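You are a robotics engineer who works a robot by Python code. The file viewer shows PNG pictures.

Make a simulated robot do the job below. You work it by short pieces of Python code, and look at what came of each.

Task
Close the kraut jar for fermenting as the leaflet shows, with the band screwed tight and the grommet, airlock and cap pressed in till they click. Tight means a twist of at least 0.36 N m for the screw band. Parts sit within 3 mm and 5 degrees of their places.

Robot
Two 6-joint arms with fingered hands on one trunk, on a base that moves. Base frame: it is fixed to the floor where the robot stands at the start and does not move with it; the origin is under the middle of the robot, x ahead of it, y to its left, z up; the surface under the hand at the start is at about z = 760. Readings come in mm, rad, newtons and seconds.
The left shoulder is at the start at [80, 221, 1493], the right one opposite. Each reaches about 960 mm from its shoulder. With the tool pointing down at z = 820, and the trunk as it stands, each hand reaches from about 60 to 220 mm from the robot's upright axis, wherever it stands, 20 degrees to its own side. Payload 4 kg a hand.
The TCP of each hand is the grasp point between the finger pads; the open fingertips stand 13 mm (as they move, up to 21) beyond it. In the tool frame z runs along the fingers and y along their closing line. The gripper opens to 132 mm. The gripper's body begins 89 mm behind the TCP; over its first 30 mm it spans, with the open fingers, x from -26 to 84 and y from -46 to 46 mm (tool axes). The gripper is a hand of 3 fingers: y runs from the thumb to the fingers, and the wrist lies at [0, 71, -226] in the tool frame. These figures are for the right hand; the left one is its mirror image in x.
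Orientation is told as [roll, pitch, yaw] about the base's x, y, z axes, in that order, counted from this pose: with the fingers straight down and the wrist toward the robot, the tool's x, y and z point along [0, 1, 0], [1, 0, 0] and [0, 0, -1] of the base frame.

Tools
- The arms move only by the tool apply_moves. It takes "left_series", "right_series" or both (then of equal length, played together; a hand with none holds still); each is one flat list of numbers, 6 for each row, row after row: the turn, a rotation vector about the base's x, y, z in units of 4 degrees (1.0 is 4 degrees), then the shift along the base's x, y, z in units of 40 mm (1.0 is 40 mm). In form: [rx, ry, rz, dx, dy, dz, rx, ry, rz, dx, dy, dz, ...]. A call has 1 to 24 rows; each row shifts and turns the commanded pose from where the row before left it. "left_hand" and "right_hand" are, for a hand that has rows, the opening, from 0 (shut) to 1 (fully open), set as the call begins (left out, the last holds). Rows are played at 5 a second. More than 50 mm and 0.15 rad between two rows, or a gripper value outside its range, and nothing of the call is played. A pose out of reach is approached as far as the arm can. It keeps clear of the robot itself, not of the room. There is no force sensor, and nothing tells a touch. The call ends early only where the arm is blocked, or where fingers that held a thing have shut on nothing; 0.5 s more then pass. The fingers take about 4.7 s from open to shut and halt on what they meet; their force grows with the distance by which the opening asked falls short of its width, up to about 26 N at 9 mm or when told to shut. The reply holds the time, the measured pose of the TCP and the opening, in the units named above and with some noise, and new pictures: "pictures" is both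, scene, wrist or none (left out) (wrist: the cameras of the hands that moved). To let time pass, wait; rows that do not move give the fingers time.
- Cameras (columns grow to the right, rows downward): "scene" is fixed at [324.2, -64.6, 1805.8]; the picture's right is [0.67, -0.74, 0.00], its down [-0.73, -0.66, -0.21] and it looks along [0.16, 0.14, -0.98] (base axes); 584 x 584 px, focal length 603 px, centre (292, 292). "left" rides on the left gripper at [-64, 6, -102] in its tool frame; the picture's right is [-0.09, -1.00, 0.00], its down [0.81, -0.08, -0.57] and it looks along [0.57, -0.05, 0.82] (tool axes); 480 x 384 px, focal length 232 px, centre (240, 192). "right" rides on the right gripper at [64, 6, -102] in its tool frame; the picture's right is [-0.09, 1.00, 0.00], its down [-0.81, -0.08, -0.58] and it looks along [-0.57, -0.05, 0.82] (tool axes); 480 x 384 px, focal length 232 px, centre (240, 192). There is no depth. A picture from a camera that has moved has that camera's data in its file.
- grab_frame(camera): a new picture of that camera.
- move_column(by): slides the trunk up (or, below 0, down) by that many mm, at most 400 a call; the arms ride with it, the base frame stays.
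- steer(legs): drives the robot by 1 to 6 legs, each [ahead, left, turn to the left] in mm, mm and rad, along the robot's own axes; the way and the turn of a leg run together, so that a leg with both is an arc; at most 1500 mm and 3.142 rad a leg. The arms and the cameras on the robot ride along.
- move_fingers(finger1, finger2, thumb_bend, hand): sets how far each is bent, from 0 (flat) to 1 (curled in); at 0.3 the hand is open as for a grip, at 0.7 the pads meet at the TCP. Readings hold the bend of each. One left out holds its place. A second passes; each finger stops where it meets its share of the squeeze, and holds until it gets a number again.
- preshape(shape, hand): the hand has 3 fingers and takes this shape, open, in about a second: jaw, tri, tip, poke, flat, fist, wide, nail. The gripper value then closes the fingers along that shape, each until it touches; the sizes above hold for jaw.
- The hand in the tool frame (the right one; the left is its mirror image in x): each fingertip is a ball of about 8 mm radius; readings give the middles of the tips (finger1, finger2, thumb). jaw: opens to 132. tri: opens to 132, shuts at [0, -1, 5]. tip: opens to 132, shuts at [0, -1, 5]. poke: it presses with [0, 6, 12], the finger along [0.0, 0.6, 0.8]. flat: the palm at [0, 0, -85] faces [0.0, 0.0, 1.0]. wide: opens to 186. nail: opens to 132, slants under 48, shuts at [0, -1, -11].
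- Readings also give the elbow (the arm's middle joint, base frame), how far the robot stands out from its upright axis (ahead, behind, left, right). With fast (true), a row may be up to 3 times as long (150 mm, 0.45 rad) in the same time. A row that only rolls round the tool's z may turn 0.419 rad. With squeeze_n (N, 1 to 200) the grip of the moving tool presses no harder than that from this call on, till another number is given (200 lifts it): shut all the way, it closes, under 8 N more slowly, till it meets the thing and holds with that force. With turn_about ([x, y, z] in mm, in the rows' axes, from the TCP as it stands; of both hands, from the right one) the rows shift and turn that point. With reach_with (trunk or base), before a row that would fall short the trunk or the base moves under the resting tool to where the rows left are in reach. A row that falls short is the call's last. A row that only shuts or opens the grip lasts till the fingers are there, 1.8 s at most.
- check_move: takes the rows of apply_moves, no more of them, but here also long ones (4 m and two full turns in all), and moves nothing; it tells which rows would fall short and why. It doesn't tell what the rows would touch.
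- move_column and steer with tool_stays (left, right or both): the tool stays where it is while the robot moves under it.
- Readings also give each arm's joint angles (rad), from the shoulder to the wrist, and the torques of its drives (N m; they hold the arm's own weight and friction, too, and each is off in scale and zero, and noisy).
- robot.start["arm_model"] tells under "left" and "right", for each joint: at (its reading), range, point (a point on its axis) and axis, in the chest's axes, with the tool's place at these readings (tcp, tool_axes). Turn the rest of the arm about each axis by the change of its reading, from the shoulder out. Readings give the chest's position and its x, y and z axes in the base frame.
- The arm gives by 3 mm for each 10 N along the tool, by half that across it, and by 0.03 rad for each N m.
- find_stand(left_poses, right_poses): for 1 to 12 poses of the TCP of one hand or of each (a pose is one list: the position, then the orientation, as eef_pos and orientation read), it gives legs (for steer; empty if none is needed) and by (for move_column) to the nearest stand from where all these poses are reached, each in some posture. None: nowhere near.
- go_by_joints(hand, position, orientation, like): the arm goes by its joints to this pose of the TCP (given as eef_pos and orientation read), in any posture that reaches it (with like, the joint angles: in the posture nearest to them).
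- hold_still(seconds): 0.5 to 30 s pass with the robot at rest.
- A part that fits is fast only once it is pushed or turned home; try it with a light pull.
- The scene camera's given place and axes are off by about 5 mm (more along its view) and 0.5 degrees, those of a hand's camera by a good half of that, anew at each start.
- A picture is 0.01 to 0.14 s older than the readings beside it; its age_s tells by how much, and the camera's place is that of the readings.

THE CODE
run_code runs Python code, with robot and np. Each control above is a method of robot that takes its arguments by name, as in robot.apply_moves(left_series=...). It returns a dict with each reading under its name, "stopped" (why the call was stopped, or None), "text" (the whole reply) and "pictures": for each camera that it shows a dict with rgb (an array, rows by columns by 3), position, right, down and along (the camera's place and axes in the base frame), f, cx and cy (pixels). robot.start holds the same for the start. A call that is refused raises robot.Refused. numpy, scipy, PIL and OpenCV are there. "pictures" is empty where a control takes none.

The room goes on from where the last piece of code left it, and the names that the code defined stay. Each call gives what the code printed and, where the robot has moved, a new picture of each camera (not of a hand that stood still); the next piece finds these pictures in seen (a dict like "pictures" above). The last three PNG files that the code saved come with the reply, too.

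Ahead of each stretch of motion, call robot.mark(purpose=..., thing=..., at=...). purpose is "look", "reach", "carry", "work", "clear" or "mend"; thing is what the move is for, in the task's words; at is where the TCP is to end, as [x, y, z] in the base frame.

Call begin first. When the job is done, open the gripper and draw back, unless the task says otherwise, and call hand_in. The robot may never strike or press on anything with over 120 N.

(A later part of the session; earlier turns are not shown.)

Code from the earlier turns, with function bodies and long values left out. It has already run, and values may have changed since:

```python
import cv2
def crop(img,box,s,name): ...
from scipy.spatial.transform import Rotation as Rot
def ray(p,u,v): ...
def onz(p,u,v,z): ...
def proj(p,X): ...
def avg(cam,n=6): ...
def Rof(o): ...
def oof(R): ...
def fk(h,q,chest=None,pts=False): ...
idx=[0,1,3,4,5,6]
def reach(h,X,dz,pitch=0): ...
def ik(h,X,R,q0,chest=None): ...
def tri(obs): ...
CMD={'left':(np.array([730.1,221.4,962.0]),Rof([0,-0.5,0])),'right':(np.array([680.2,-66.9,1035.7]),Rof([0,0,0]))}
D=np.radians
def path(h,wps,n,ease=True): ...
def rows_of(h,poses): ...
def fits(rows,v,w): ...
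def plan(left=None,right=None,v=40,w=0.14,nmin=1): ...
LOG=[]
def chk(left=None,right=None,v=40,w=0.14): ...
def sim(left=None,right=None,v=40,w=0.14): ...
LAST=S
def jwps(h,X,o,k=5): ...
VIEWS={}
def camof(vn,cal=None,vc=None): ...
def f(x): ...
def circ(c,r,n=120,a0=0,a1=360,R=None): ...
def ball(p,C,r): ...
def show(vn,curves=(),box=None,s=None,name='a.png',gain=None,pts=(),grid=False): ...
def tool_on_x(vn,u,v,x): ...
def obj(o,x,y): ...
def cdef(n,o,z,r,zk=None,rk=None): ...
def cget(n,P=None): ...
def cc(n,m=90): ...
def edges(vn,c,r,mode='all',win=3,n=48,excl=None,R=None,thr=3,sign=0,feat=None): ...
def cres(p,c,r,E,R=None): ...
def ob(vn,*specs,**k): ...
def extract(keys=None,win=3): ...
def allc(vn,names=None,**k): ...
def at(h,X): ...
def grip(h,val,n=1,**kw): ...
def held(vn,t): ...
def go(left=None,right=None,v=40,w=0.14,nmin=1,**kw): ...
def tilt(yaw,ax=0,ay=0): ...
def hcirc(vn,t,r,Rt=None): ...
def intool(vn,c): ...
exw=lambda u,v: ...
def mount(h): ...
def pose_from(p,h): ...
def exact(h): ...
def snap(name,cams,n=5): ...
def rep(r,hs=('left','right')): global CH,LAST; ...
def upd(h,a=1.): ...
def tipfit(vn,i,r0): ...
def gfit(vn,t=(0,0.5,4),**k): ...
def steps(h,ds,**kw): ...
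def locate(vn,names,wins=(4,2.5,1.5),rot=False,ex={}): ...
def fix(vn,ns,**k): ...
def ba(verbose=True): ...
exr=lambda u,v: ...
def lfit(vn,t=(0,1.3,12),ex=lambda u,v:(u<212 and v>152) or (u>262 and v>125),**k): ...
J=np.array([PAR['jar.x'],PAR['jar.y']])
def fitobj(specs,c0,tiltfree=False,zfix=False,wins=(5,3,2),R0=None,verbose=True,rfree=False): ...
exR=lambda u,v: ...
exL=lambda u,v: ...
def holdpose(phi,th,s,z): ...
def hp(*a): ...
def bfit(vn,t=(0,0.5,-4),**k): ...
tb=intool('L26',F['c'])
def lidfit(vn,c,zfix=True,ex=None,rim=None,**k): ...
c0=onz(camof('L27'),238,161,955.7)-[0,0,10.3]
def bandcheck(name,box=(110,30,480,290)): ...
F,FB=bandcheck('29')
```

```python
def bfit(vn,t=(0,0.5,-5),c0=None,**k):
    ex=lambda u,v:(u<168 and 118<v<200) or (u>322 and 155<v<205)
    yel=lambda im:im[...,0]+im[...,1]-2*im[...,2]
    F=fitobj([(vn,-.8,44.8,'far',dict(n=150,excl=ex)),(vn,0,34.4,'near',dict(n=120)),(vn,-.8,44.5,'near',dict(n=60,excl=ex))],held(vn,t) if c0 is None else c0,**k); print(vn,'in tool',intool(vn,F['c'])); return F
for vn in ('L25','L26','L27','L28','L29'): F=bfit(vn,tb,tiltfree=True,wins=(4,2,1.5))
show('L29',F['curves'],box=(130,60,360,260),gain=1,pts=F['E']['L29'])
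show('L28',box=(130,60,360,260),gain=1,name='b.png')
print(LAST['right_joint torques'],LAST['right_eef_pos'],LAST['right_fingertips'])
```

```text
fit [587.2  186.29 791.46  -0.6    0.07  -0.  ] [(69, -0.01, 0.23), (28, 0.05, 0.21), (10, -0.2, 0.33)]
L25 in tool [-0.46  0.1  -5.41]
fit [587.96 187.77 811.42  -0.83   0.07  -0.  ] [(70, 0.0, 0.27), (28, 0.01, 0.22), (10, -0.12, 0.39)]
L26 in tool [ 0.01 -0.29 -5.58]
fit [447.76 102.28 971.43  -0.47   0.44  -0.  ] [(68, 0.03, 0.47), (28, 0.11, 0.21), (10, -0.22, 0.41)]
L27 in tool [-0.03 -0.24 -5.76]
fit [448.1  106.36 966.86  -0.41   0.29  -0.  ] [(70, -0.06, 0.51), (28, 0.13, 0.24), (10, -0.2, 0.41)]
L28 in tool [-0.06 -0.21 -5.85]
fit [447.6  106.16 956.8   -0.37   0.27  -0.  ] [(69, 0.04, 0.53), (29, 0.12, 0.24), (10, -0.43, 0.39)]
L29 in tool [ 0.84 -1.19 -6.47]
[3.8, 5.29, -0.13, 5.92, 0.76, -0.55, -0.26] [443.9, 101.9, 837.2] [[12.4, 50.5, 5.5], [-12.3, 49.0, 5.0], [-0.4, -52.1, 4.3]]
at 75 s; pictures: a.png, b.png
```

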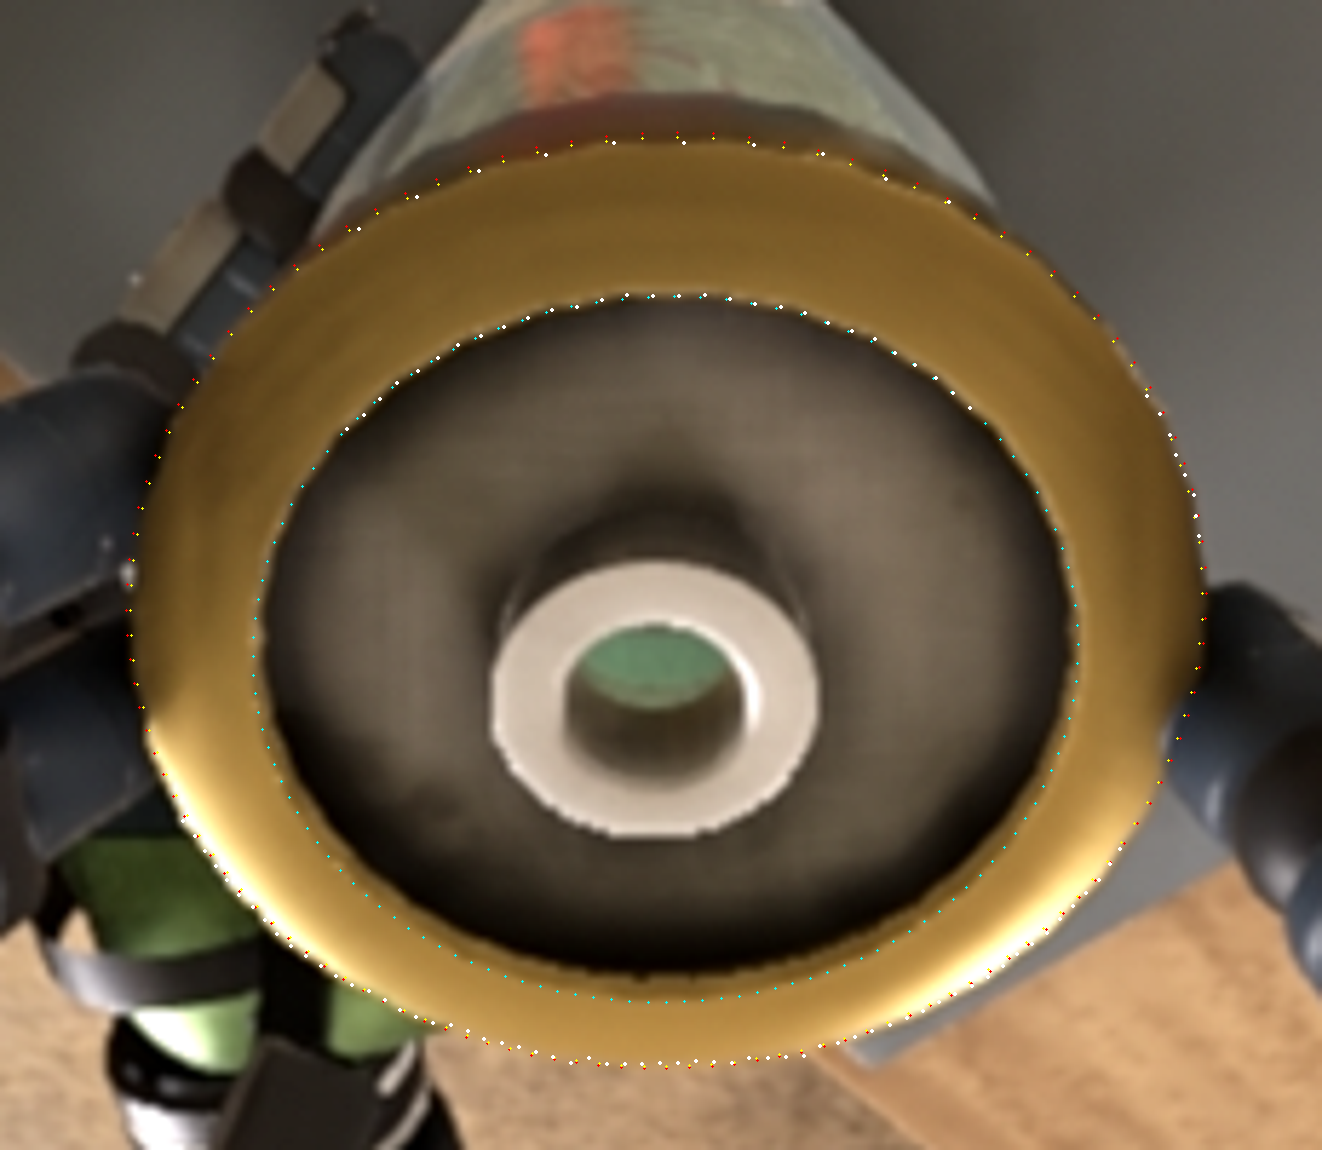

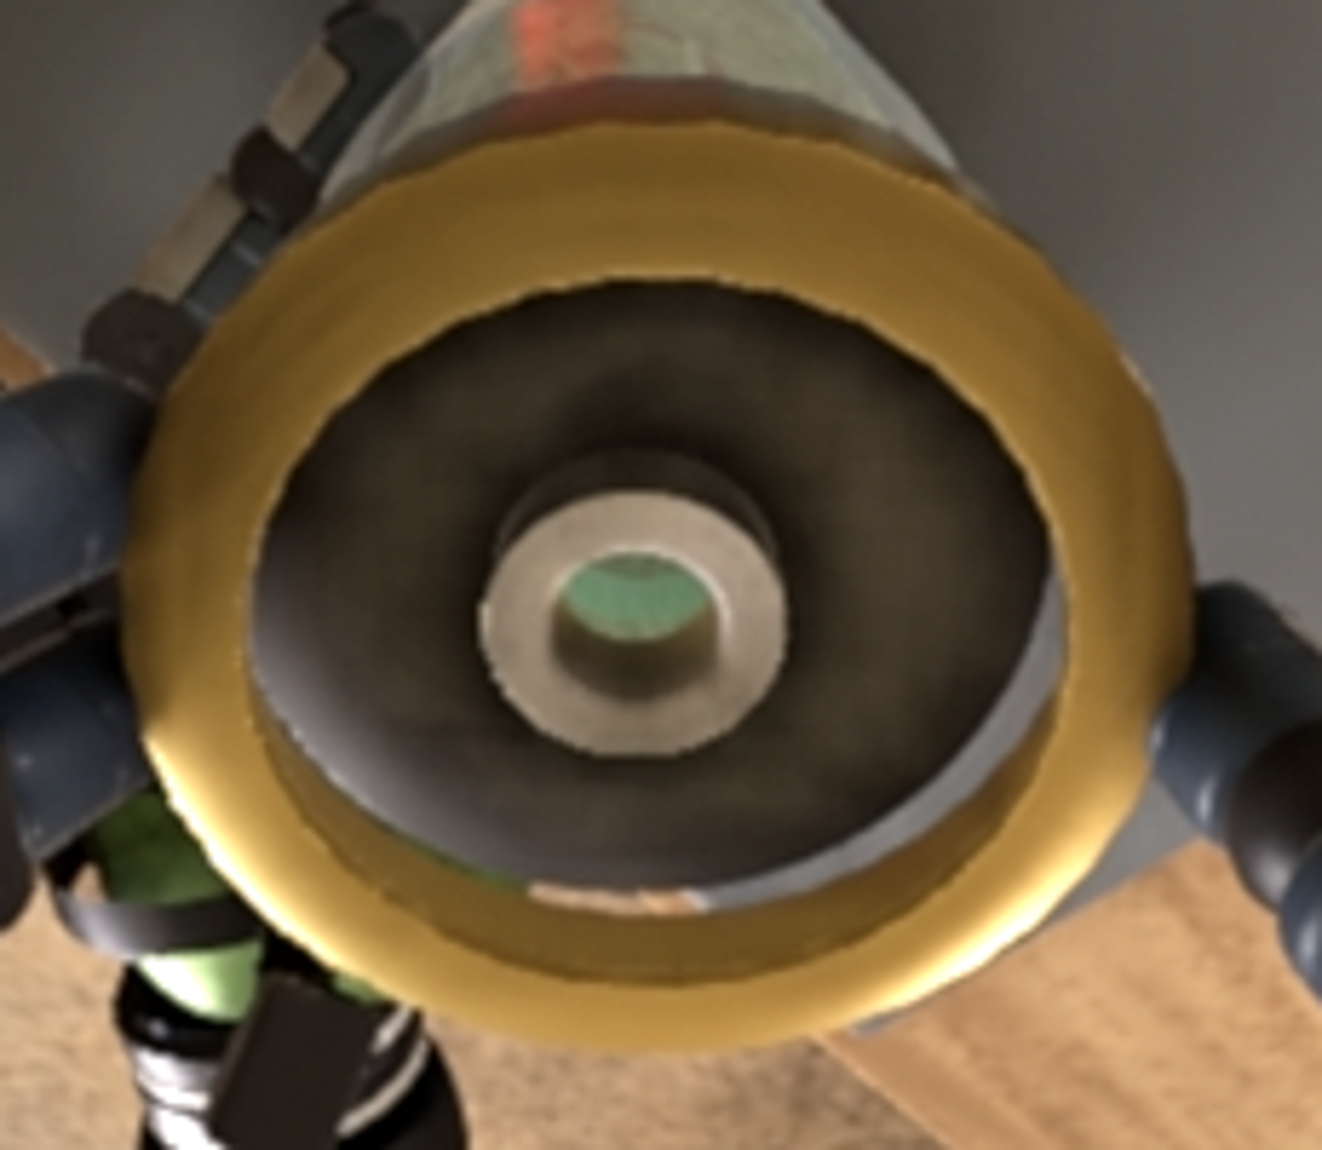

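```python
AX=np.array([446.3,104.7])
def turn(y1,dz,n,ax=-0.7,**kw):
    X,R=CMD['left']; y0=np.degrees(oof(R))[2]; poses=[]
    w=np.ones(n)
    if n>=6: w[0]=w[-1]=.55
    for i,t in enumerate(np.cumsum(w)/w.sum()):
        b=min(1,(i+1)/3)
        poses.append((np.r_[X[:2]*(1-b)+AX*b,X[2]+dz*t],Rof(D(tilt(y0+(y1-y0)*t,ax)))))
    r=robot.apply_moves(left_series=rows_of('left',poses),**kw); CMD['left']=poses[-1]; rep(r,['left'])
    print('   right',r['right_eef_pos'],np.degrees(r['right_orientation']),r['right_joint torques'],r['right_fingertips'])
    if r['stopped']:
        print(r['text'])
        if 'now the measured' in r['stopped']: CMD['left']=exact('left')
        raise Exception('stopped')
    return r
def bandcheck(name,box=(110,30,400,290)):
    snap(name,['left','right']); vn='L'+name
    F=bfit(vn,(0.3,-.3,-6),tiltfree=True,wins=(6,3,1.5))
    FB=lidfit(vn,[*F['c'][:2],945.4],wins=(6,3,1.5))
    print('band-lid',F['c']-FB['c'])
    show(vn,F['curves'][:2]+FB['curves'],box=box,gain=1,pts=FB['E'][vn])
    a=cv2.cvtColor(VIEWS['R26']['rgb'],cv2.COLOR_RGB2GRAY)[60:200,150:300].astype(np.float32); b=cv2.cvtColor(VIEWS['R'+name]['rgb'],cv2.COLOR_RGB2GRAY)[60:200,150:300].astype(np.float32)
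    print('jar texture shift',cv2.phaseCorrelate(a,b,cv2.createHanningWindow(a.shape[::-1],cv2.CV_32F)))
    return F,FB
robot.mark(purpose='work',thing='screw band',at=[447.5,105.3,943])
r=turn(64,-2.5,12)
F,FB=bandcheck('30')
```

```text
t 77.8 stopped None chest [3.1, -0.4, 1492.0]
left pos [447.84 104.93 948.09] err [1.54 0.23 0.84] ori [-0.31 -0.64 63.87] w 81.7 
   tips [[-11.7, 47.0, 4.7], [12.4, 47.7, 5.0], [-0.3, -51.1, 4.1]] 
   q [-0.138, 0.056, 0.0, 1.787, 0.716, -1.976, 1.499] tau [2.26, 1.93, -0.86, 3.74, 0.0, -1.19, 0.41]
   right [443.7, 101.7, 836.1] [ 79.64  -0.34 -56.95] [3.43, 6.92, 0.22, 6.58, 0.99, -0.29, -0.2] [[12.4, 50.5, 5.5], [-12.3, 49.0, 5.0], [-0.4, -52.1, 4.3]]
fit [447.06 104.29 954.46  -0.18   0.41  -0.  ] [(71, -0.01, 0.39), (28, 0.21, 0.26), (10, -0.55, 0.4)]
L30 in tool [ 0.38 -0.85 -6.38]
fit [446.32 104.21 945.4   -0.    -0.    -0.  ] [(60, -0.11, 0.3), (15, 0.57, 0.21)]
band-lid [0.74 0.08 9.06]
jar texture shift ((-0.39490066587126194, 0.6110729087516518), 0.9842715220981174)
at 78 s; pictures: scene, left, a.png
```

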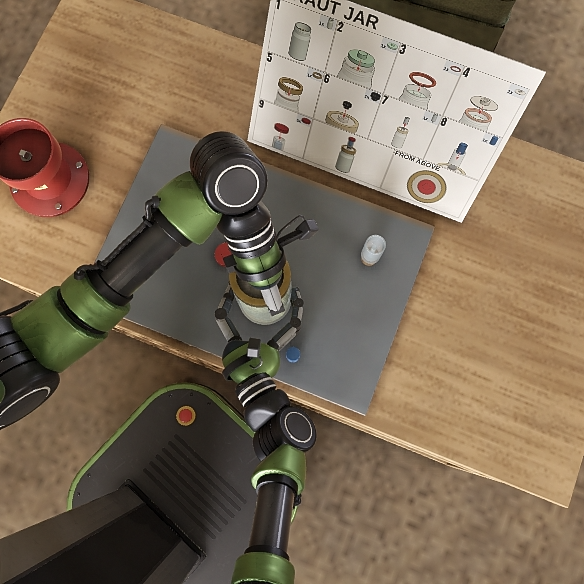

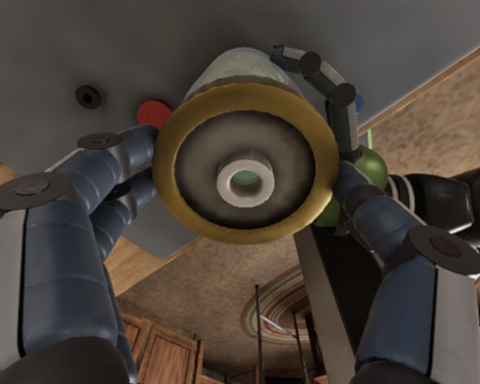

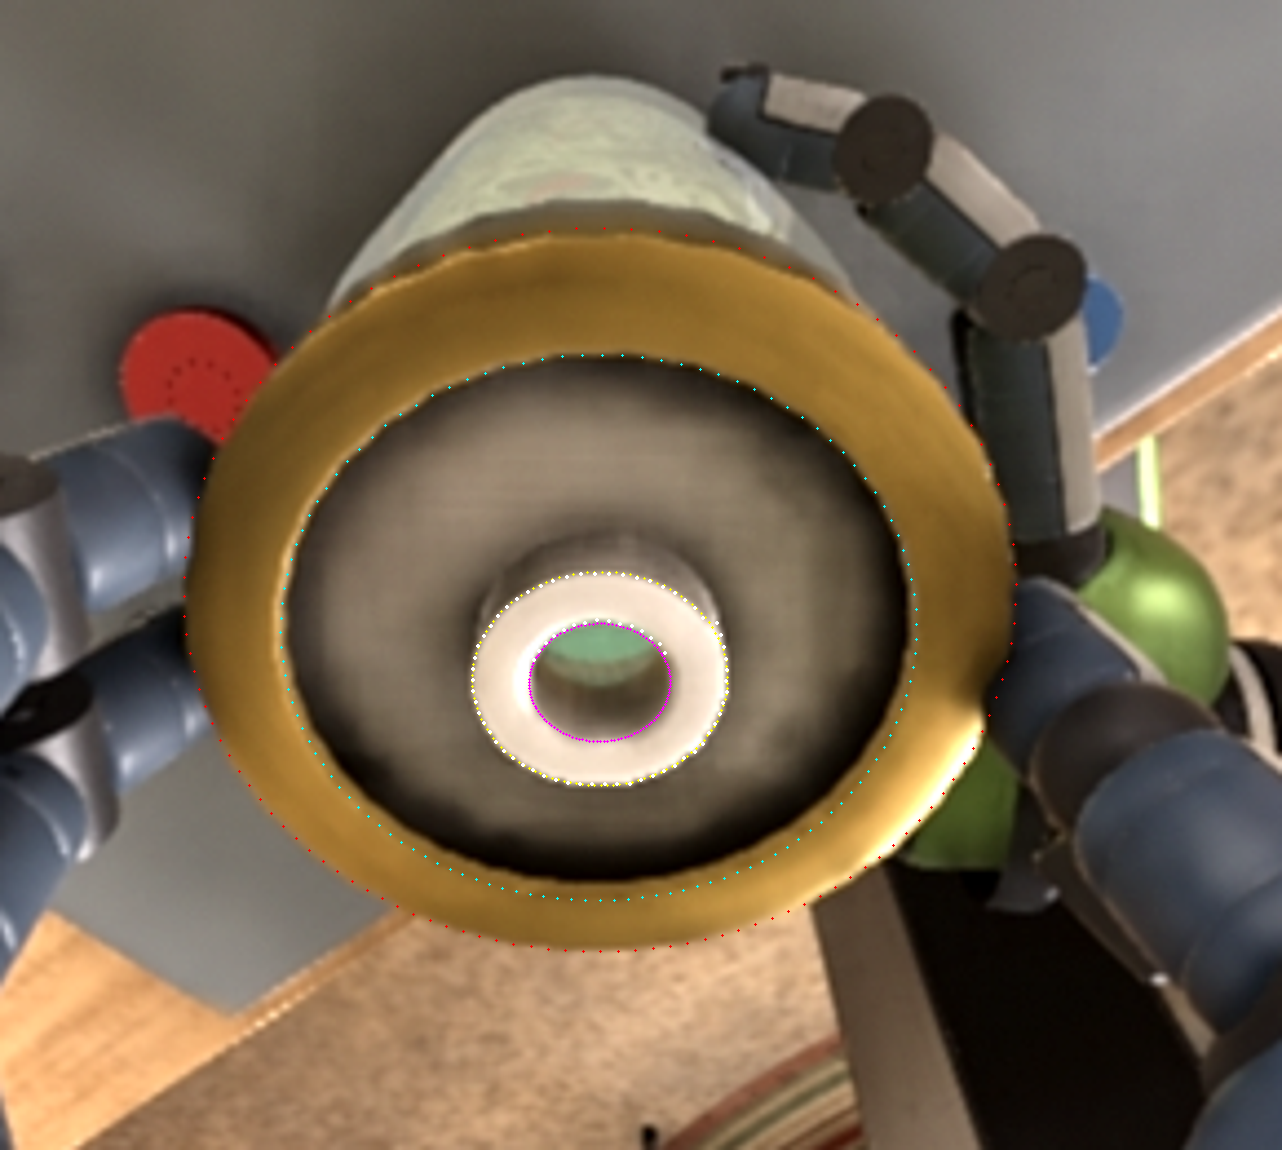

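```python
def rewind(y1=153,dz=0):
    X,R=CMD['left']; y0=np.degrees(oof(R))[2]
    poses=[(X,R)]*3+[(X+[0,0,dz*t],Rof(D(tilt(y0+(y1-y0)*t,-0.7)))) for t in np.arange(1,12)/11]
    r=robot.apply_moves(left_series=rows_of('left',poses),left_hand=0.77); CMD['left']=poses[-1]; rep(r,['left'])
    if r['stopped']:
        print(r['text']); CMD['left']=exact('left'); raise Exception('stopped')
r=grip('left',0.77)
r=turn(153,-0.5,12)
F,FB=bandcheck('31')
```

```text
t 78.9 stopped None chest [2.7, 0.0, 1492.0]
left pos [448.2  106.23 947.93] err [1.9  1.53 0.68] ori [-0.01 -0.7  64.09] w 101.0 
   tips [[-11.9, 58.7, 4.5], [11.7, 58.7, 4.8], [0.2, -59.8, 4.7]] 
   q [-0.134, 0.056, 0.0, 1.785, 0.716, -1.979, 1.501] tau [0.66, 4.43, -0.62, 4.96, 0.41, -0.27, 0.18]
t 81.8 stopped None chest [1.8, 1.7, 1492.8]
left pos [446.59 106.59 946.79] err [0.29 1.89 0.04] ori [  0.04  -0.58 152.99] w 100.8 
   tips [[-11.9, 58.7, 4.5], [11.7, 58.7, 4.8], [0.2, -59.8, 4.7]] 
   q [-0.269, -0.162, 0.0, 2.014, 0.14, -1.176, 2.93] tau [1.35, -0.13, -0.28, 5.42, 0.19, -0.11, 0.01]
   right [444.0, 101.7, 836.1] [ 79.64  -0.23 -56.95] [3.97, 6.25, 0.16, 7.1, 0.66, -0.81, -0.21] [[12.4, 50.5, 5.5], [-12.3, 49.0, 5.0], [-0.4, -52.1, 4.3]]
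fit [446.03 106.45 953.78  -0.61   0.47  -0.  ] [(71, -0.01, 0.58), (28, 0.17, 0.23), (10, -0.4, 0.41)]
L31 in tool [ 0.38  0.5  -6.98]
fit [445.44 107.16 945.4    0.    -0.    -0.  ] [(60, -0.14, 0.19), (16, 0.46, 0.14)]
band-lid [ 0.59 -0.72  8.38]
jar texture shift ((0.5229858210582989, 0.4960240028772631), 0.9898187047463877)
at 82 s; pictures: scene, left, a.png
```

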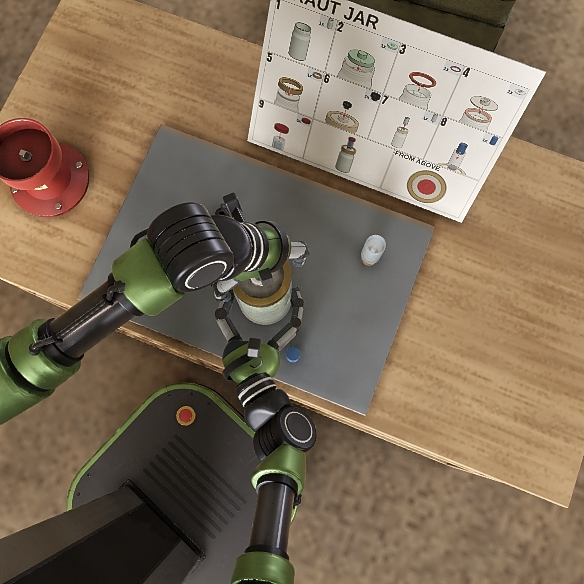

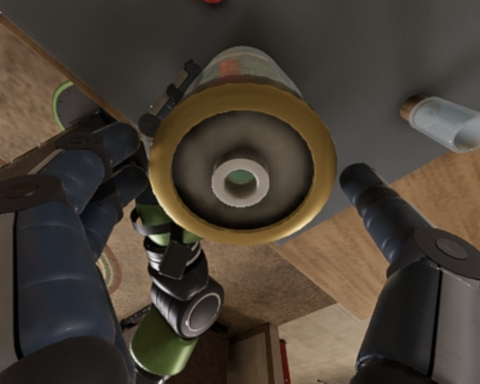

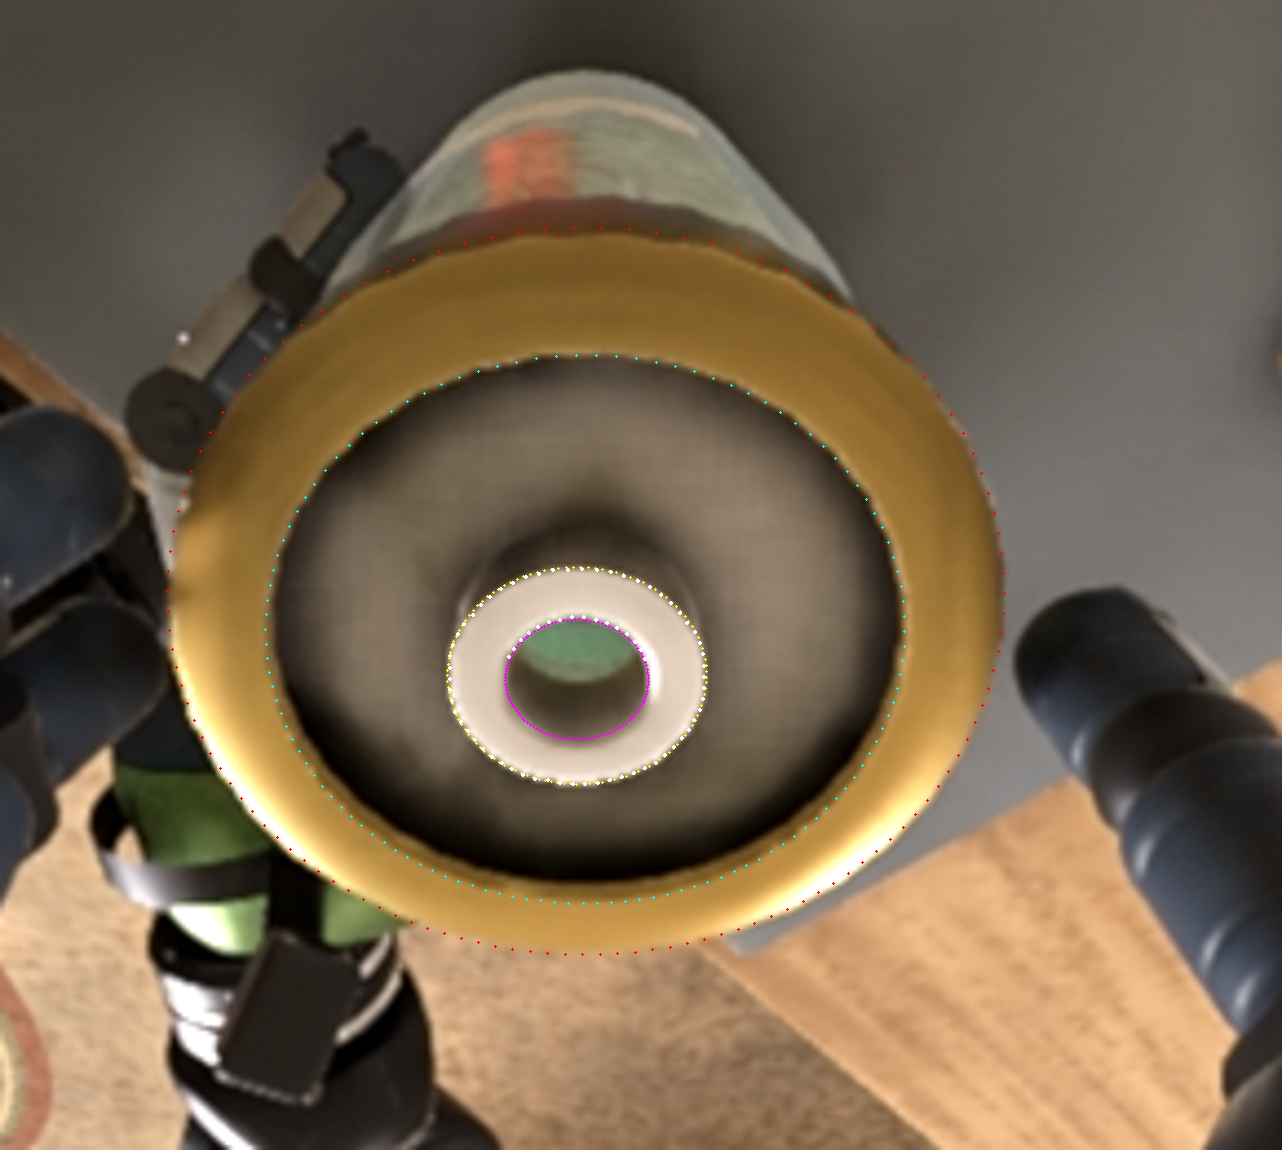

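```python
r=grip('left',0.0,squeeze_n=12)
r=turn(64,-1.5,12)
F,FB=bandcheck('32')
```

```text
t 83.6 stopped None chest [2.2, 1.7, 1492.8]
left pos [446.97 106.54 946.77] err [0.67 1.84 0.02] ori [  0.02  -0.55 152.91] w 81.0 
   tips [[-11.4, 49.3, 4.8], [12.5, 50.6, 5.5], [-0.1, -49.4, 4.2]] 
   q [-0.269, -0.162, 0.0, 2.014, 0.141, -1.176, 2.929] tau [1.69, -0.84, -0.39, 5.49, 0.0, -0.39, 0.06]
t 86.4 stopped None chest [2.1, -0.7, 1491.7]
left pos [447.57 103.86 945.74] err [ 1.27 -0.84  0.49] ori [-0.38 -0.41 64.11] w 81.1 
   tips [[-11.9, 47.4, 5.0], [12.0, 48.8, 4.5], [-0.1, -49.4, 4.2]] 
   q [-0.136, 0.054, 0.0, 1.782, 0.719, -1.97, 1.496] tau [2.31, 3.26, -0.7, 4.47, -0.49, -0.83, 0.3]
   right [444.0, 102.0, 836.2] [ 79.58  -0.29 -56.78] [4.85, 6.19, -0.15, 6.28, 0.99, -0.21, -0.14] [[12.4, 50.5, 5.5], [-12.3, 49.0, 5.0], [-0.4, -52.1, 4.3]]
fit [447.42 104.21 952.75  -0.26   0.49   0.  ] [(70, -0.01, 0.41), (28, 0.13, 0.23), (10, -0.45, 0.32)]
L32 in tool [ 0.24  0.3  -7.01]
fit [446.93 104.04 945.4   -0.    -0.    -0.  ] [(60, -0.24, 0.25), (15, 0.51, 0.23)]
band-lid [0.49 0.17 7.35]
jar texture shift ((-0.8887529056454468, 0.08139517156662635), 0.9730380206637912)
at 86 s; pictures: scene, left, a.png
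```

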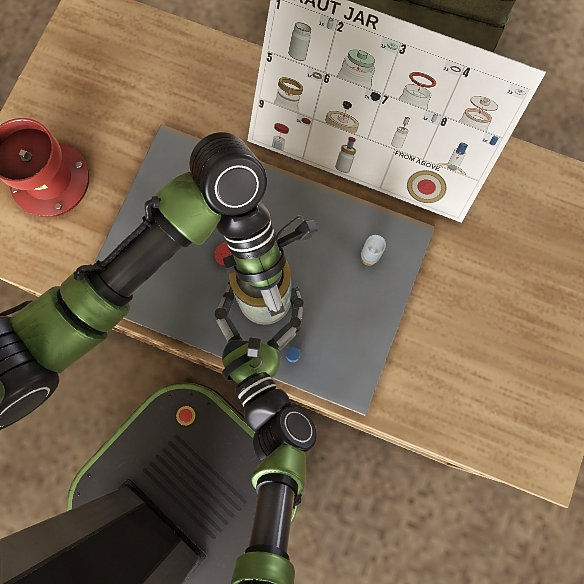

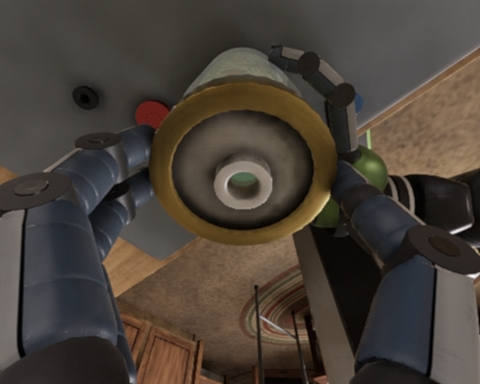

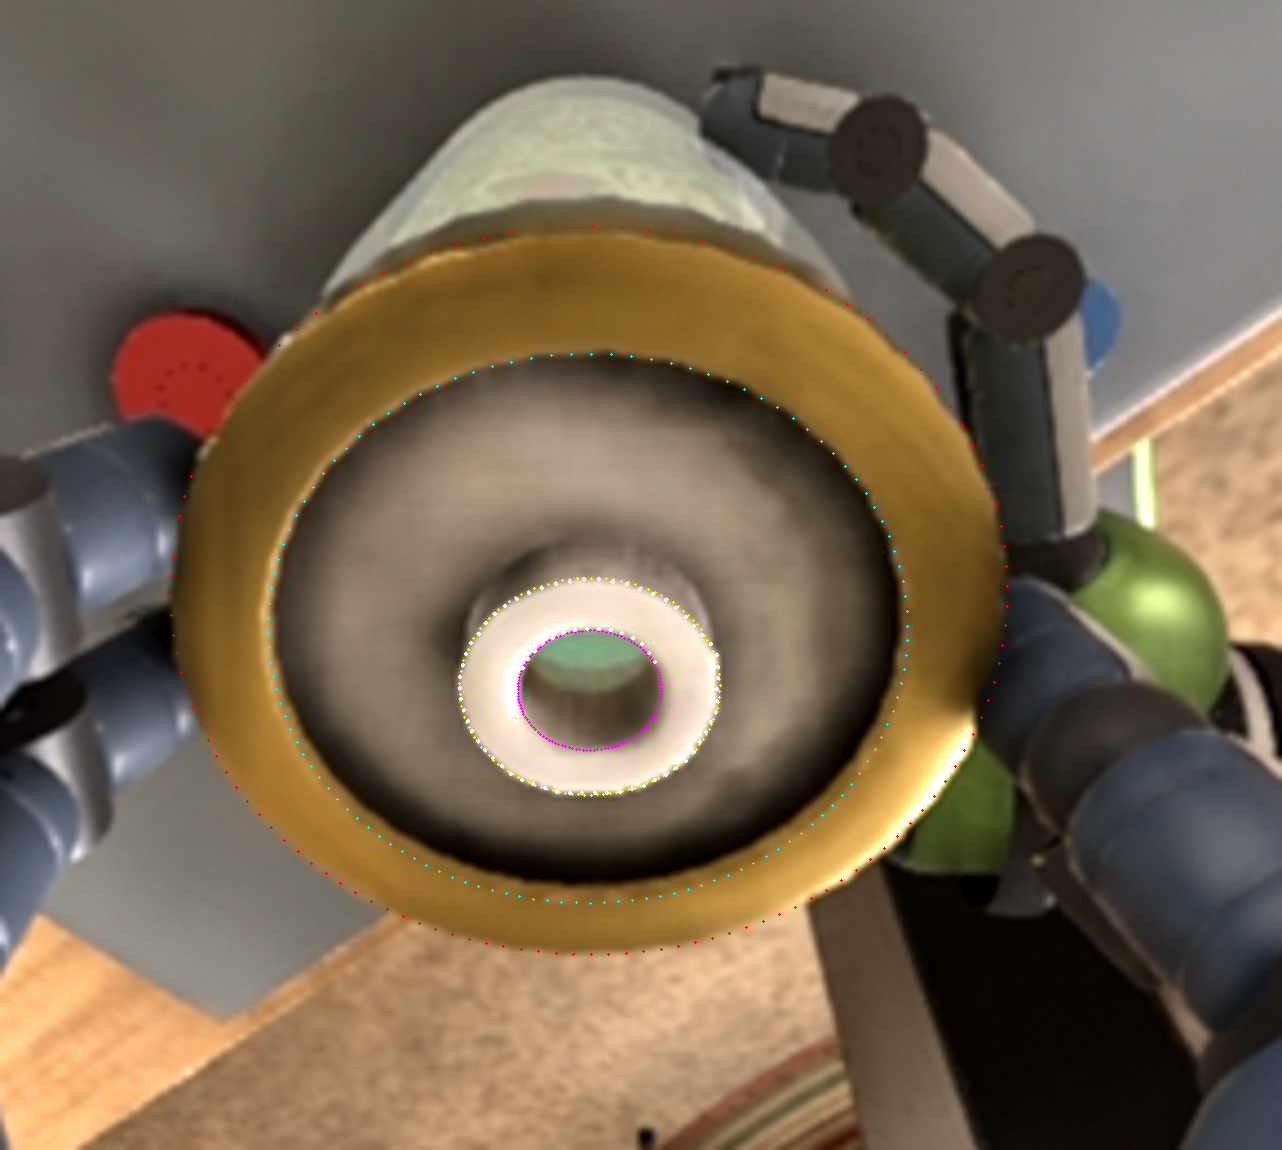

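```python
def jac(h,q):
    X,R=fk(h,q); Jm=[]
    for i in idx:
        q2=np.array(q,float); q2[i]+=1e-4; Y,Q=fk(h,q2); Jm.append(np.r_[(Y-X)/1e-4/1000,Rot.from_matrix(Q@R.T).as_rotvec()/1e-4])
    return np.array(Jm)
def wrench(h,r,free):
    q=r[h+'_joint angles']; d=(np.array(r[h+'_joint torques'])-np.array(free))[idx]
    return np.linalg.solve(jac(h,q),d)
FREE64=[0.66, 4.43, -0.62, 4.96, 0.41, -0.27, 0.14]
for r in LOG:
    if r['time_s'] in (77.8,86.4): print(wrench('left',r,FREE64))
rewind(153,-0.5)
r=grip('left',0.0,squeeze_n=12)
r=turn(64,-1.5,12)
print(wrench('left',r,FREE64))
F,FB=bandcheck('33')
```

```text
[-2.43  5.37 -1.84 -0.69  0.19 -0.08]
[-1.02  5.01 -0.87 -0.15 -0.06 -0.06]
t 90.6 stopped None chest [1.3, 0.4, 1492.3]
left pos [446.83 105.91 945.91] err [0.53 1.21 1.15] ori [ -0.12  -0.61 153.15] w 104.0 
   tips [[-11.4, 58.4, 6.4], [12.1, 58.9, 5.7], [0.1, -60.0, 4.9]] 
   q [-0.272, -0.162, 0.0, 2.011, 0.133, -1.173, 2.936] tau [0.64, 1.08, -0.78, 4.96, 0.08, 0.01, -0.12]
t 92.6 stopped None chest [1.5, 0.4, 1492.3]
left pos [446.78 105.63 946.25] err [0.48 0.93 1.5 ] ori [  0.03  -0.84 153.  ] w 82.0 
   tips [[-11.7, 49.0, 5.3], [11.7, 48.8, 4.2], [0.0, -49.4, 3.6]] 
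   q [-0.271, -0.161, 0.0, 2.009, 0.138, -1.175, 2.932] tau [1.56, 1.54, -0.22, 6.24, 0.06, 0.04, -0.03]
t 95.5 stopped None chest [2.6, 1.0, 1492.0]
left pos [447.27 104.12 943.72] err [ 0.97 -0.58  0.46] ori [-0.1  -0.87 64.1 ] w 81.5 
   tips [[-11.6, 48.4, 5.4], [11.7, 48.8, 4.2], [-0.7, -51.1, 3.9]] 
   q [-0.141, 0.054, 0.0, 1.778, 0.709, -1.967, 1.496] tau [1.23, 4.61, -1.59, 5.07, 0.18, -0.63, 0.08]
   right [444.0, 103.0, 835.7] [ 79.58  -0.23 -56.95] [3.26, 6.13, 0.24, 6.11, 0.64, -0.52, -0.16] [[12.4, 50.5, 5.5], [-12.3, 49.0, 5.0], [-0.4, -52.1, 4.3]]
[ 0.36  2.12  0.83 -0.09  0.18 -0.25]
fit [447.62 103.89 951.07   0.02   0.64   0.  ] [(68, -0.01, 0.42), (28, 0.14, 0.26), (10, -0.5, 0.39)]
L33 in tool [-0.42  0.06 -7.35]
fit [447.16 103.73 945.4   -0.    -0.    -0.  ] [(59, -0.17, 0.36), (15, 0.56, 0.23)]
band-lid [0.45 0.17 5.67]
jar texture shift ((-0.1956416991212251, 0.1909701375476942), 0.9717310433917575)
at 95 s; pictures: scene, a.png
```

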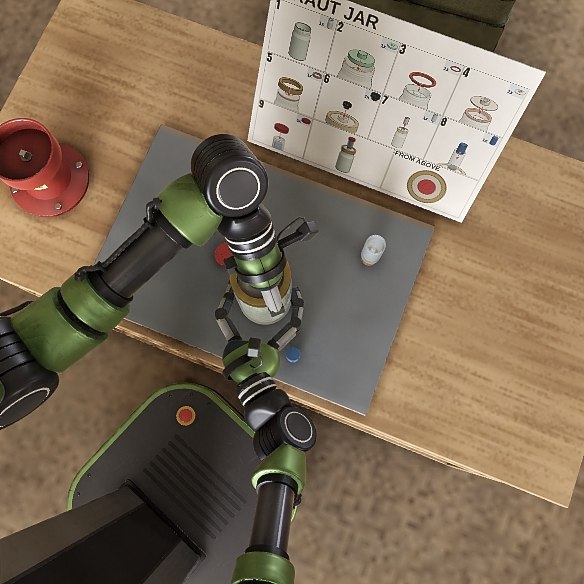

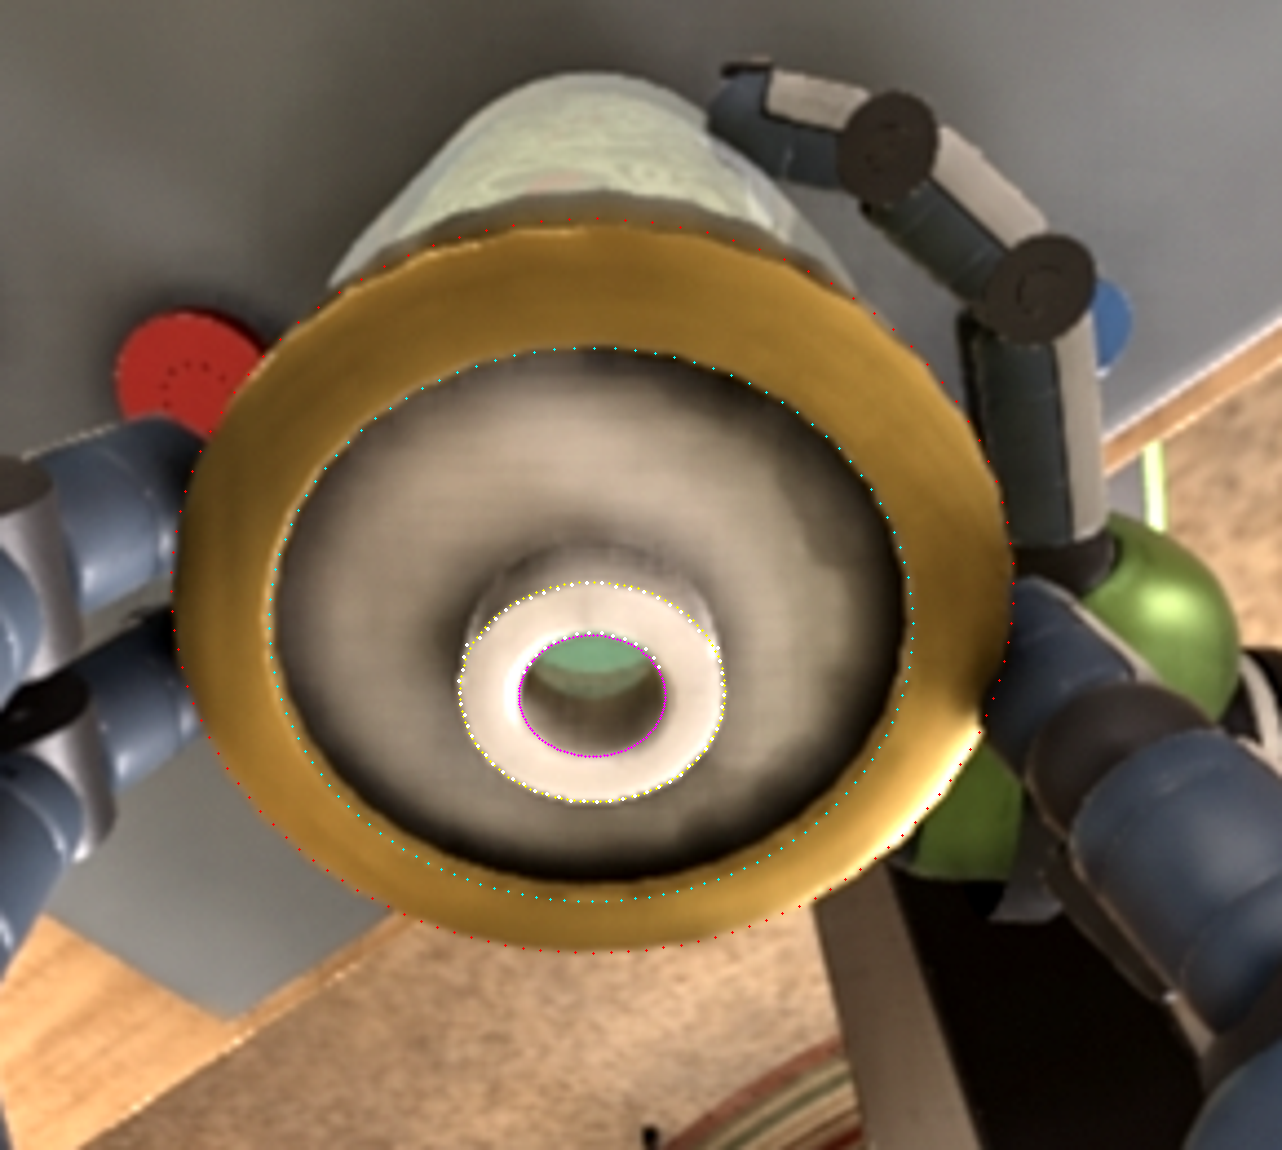

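```python
rewind(153,0)
r=grip('left',0.0,squeeze_n=12)
r=turn(100,-0.9,8)
FREE100=[1.1,2.2,-0.6,5.2,0.43,-0.25,0.08]
print(wrench('left',r,FREE100))
F,FB=bandcheck('34')
```

```text
t 99.7 stopped None chest [1.9, 0.9, 1493.0]
left pos [447.31 106.09 945.21] err [1.01 1.39 1.96] ori [  0.06  -0.67 153.07] w 100.5 
   tips [[-11.8, 58.1, 6.3], [12.2, 59.4, 4.4], [-0.6, -59.6, 3.7]] 
   q [-0.271, -0.162, 0.0, 2.005, 0.138, -1.169, 2.934] tau [0.57, -0.6, 0.22, 5.8, -0.13, 0.0, 0.14]
t 101.2 stopped None chest [2.2, 0.8, 1493.0]
left pos [447.78 105.83 945.04] err [1.48 1.13 1.79] ori [ -0.    -0.65 152.96] w 81.0 
   tips [[-12.4, 48.9, 5.4], [11.5, 50.0, 5.1], [-0.4, -50.6, 4.4]] 
   q [-0.271, -0.162, 0.0, 2.005, 0.138, -1.169, 2.932] tau [1.0, 0.92, 0.05, 5.24, -0.01, -0.3, 0.16]
t 103.4 stopped None chest [2.1, 0.6, 1493.0]
left pos [447.86 104.26 944.22] err [ 1.56 -0.44  1.87] ori [-0.28 -0.63 99.84] w 80.5 
   tips [[-12.4, 48.9, 5.4], [12.0, 49.3, 5.3], [-0.4, -50.6, 4.4]] 
   q [-0.14, -0.056, 0.0, 1.897, 0.646, -1.588, 1.976] tau [3.44, 1.26, -0.23, 5.05, -0.31, -0.42, -0.04]
   right [443.8, 103.1, 835.8] [ 79.58  -0.23 -56.95] [3.27, 6.17, 0.12, 5.76, 0.76, -0.4, -0.24] [[12.4, 50.5, 5.5], [-12.3, 49.0, 5.0], [-0.4, -52.1, 4.3]]
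[-1.13  6.8  -0.61 -0.81 -0.32 -0.01]
fit [447.48 104.74 950.68  -0.75   1.41  -0.  ] [(71, -0.0, 0.44), (29, -0.0, 0.21), (10, -0.01, 0.27)]
L34 in tool [ 0.26  0.61 -6.45]
fit [446.65 104.8  945.4   -0.     0.     0.  ] [(60, -0.0, 0.23), (15, 0.67, 0.1)]
band-lid [ 0.83 -0.06  5.28]
jar texture shift ((-0.38740130715346766, 0.16226213778814724), 0.954606639985685)
at 103 s; pictures: scene, left, a.png
```

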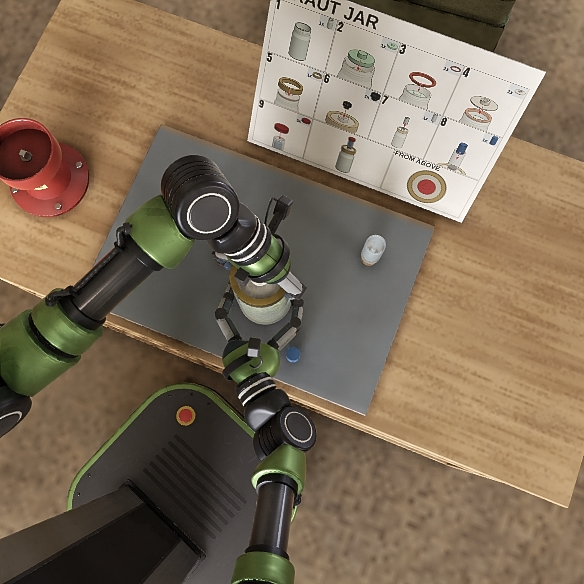

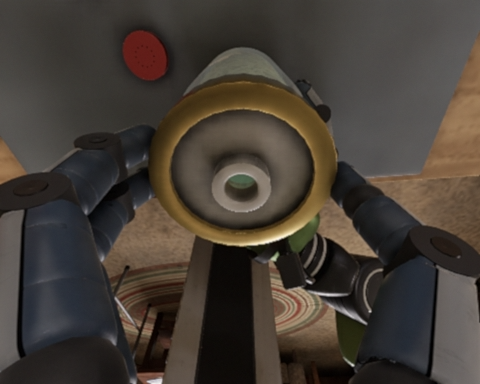

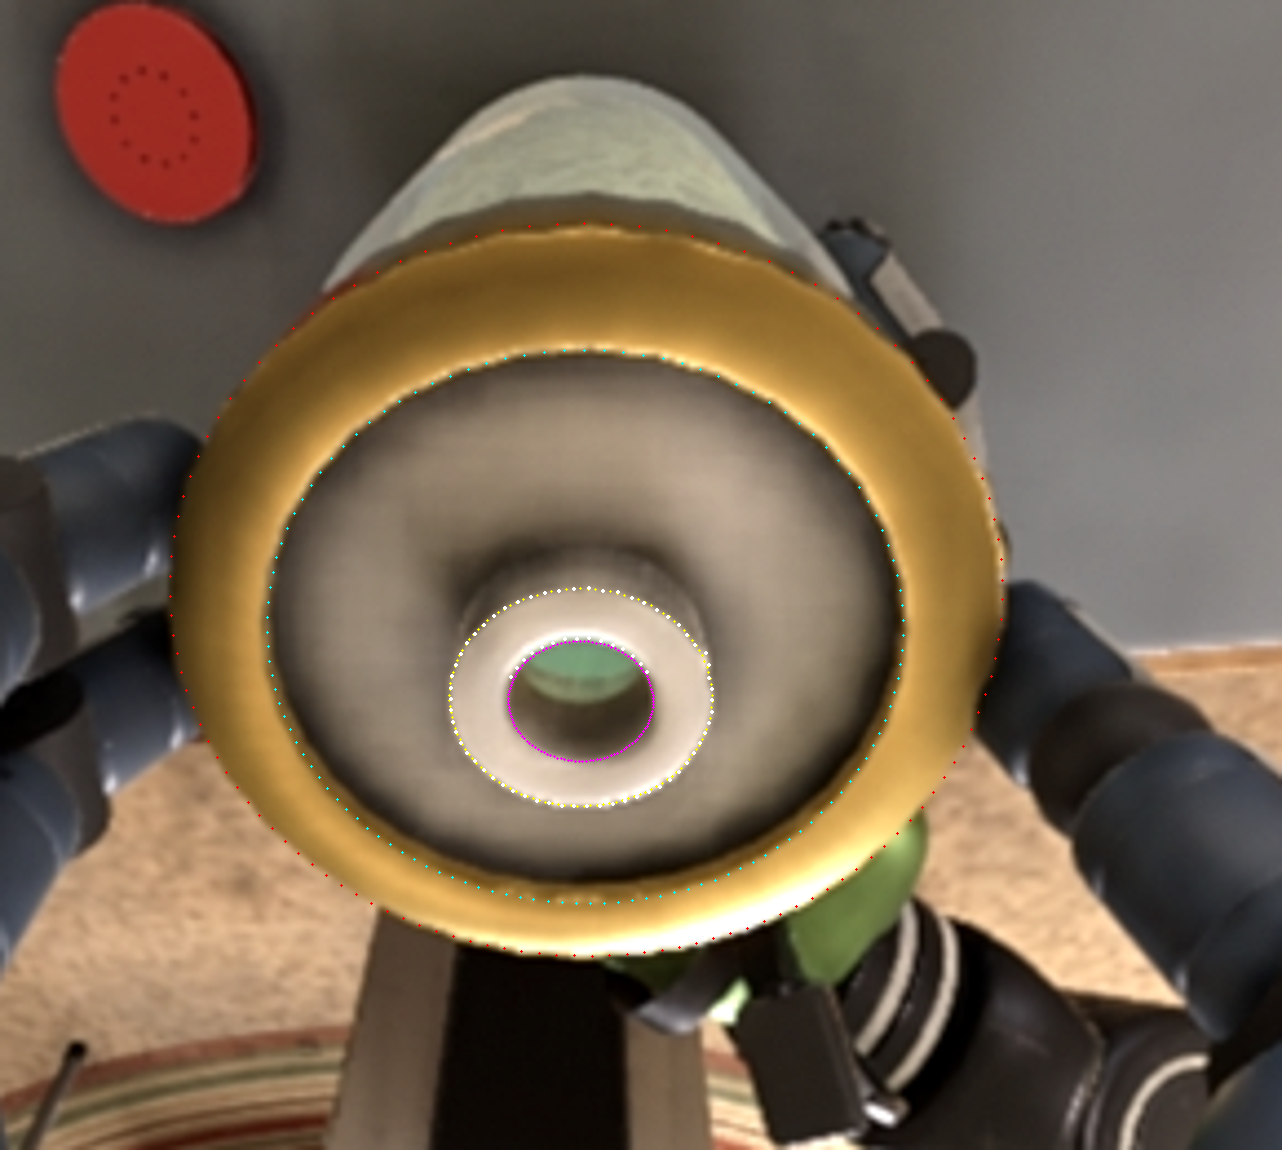

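```python
AX=np.array([446.3,104.2])
r=turn(64,-0.6,6)
print(wrench('left',r,FREE64))
F,FB=bandcheck('35')
```

```text
t 104.9 stopped None chest [2.5, 1.5, 1491.8]
left pos [447.17 104.58 943.09] err [0.87 0.38 1.34] ori [-0.13 -0.6  63.99] w 80.5 
   tips [[-12.4, 48.9, 5.4], [12.0, 49.3, 5.3], [-0.4, -50.6, 4.4]] 
   q [-0.14, 0.054, 0.0, 1.775, 0.712, -1.963, 1.494] tau [1.78, 4.49, 0.13, 5.26, 0.11, -0.54, 0.07]
   right [444.2, 103.3, 835.8] [ 79.58  -0.23 -56.95] [3.68, 5.36, 1.02, 5.76, 0.6, -0.35, -0.17] [[12.4, 50.5, 5.5], [-12.3, 49.0, 5.0], [-0.4, -52.1, 4.3]]
[-0.32  3.49  0.98 -0.35 -0.08 -0.12]
fit [447.52 104.98 949.97   0.01   0.61  -0.  ] [(69, -0.01, 0.39), (29, 0.15, 0.24), (10, -0.65, 0.36)]
L35 in tool [-0.16  0.59 -6.87]
fit [446.83 104.97 945.4   -0.    -0.    -0.  ] [(59, -0.17, 0.28), (15, 0.57, 0.21)]
band-lid [0.7  0.01 4.57]
jar texture shift ((-0.2872999867021946, -0.15192752286219502), 0.9704408861089636)
at 105 s; pictures: scene, left, a.png
```

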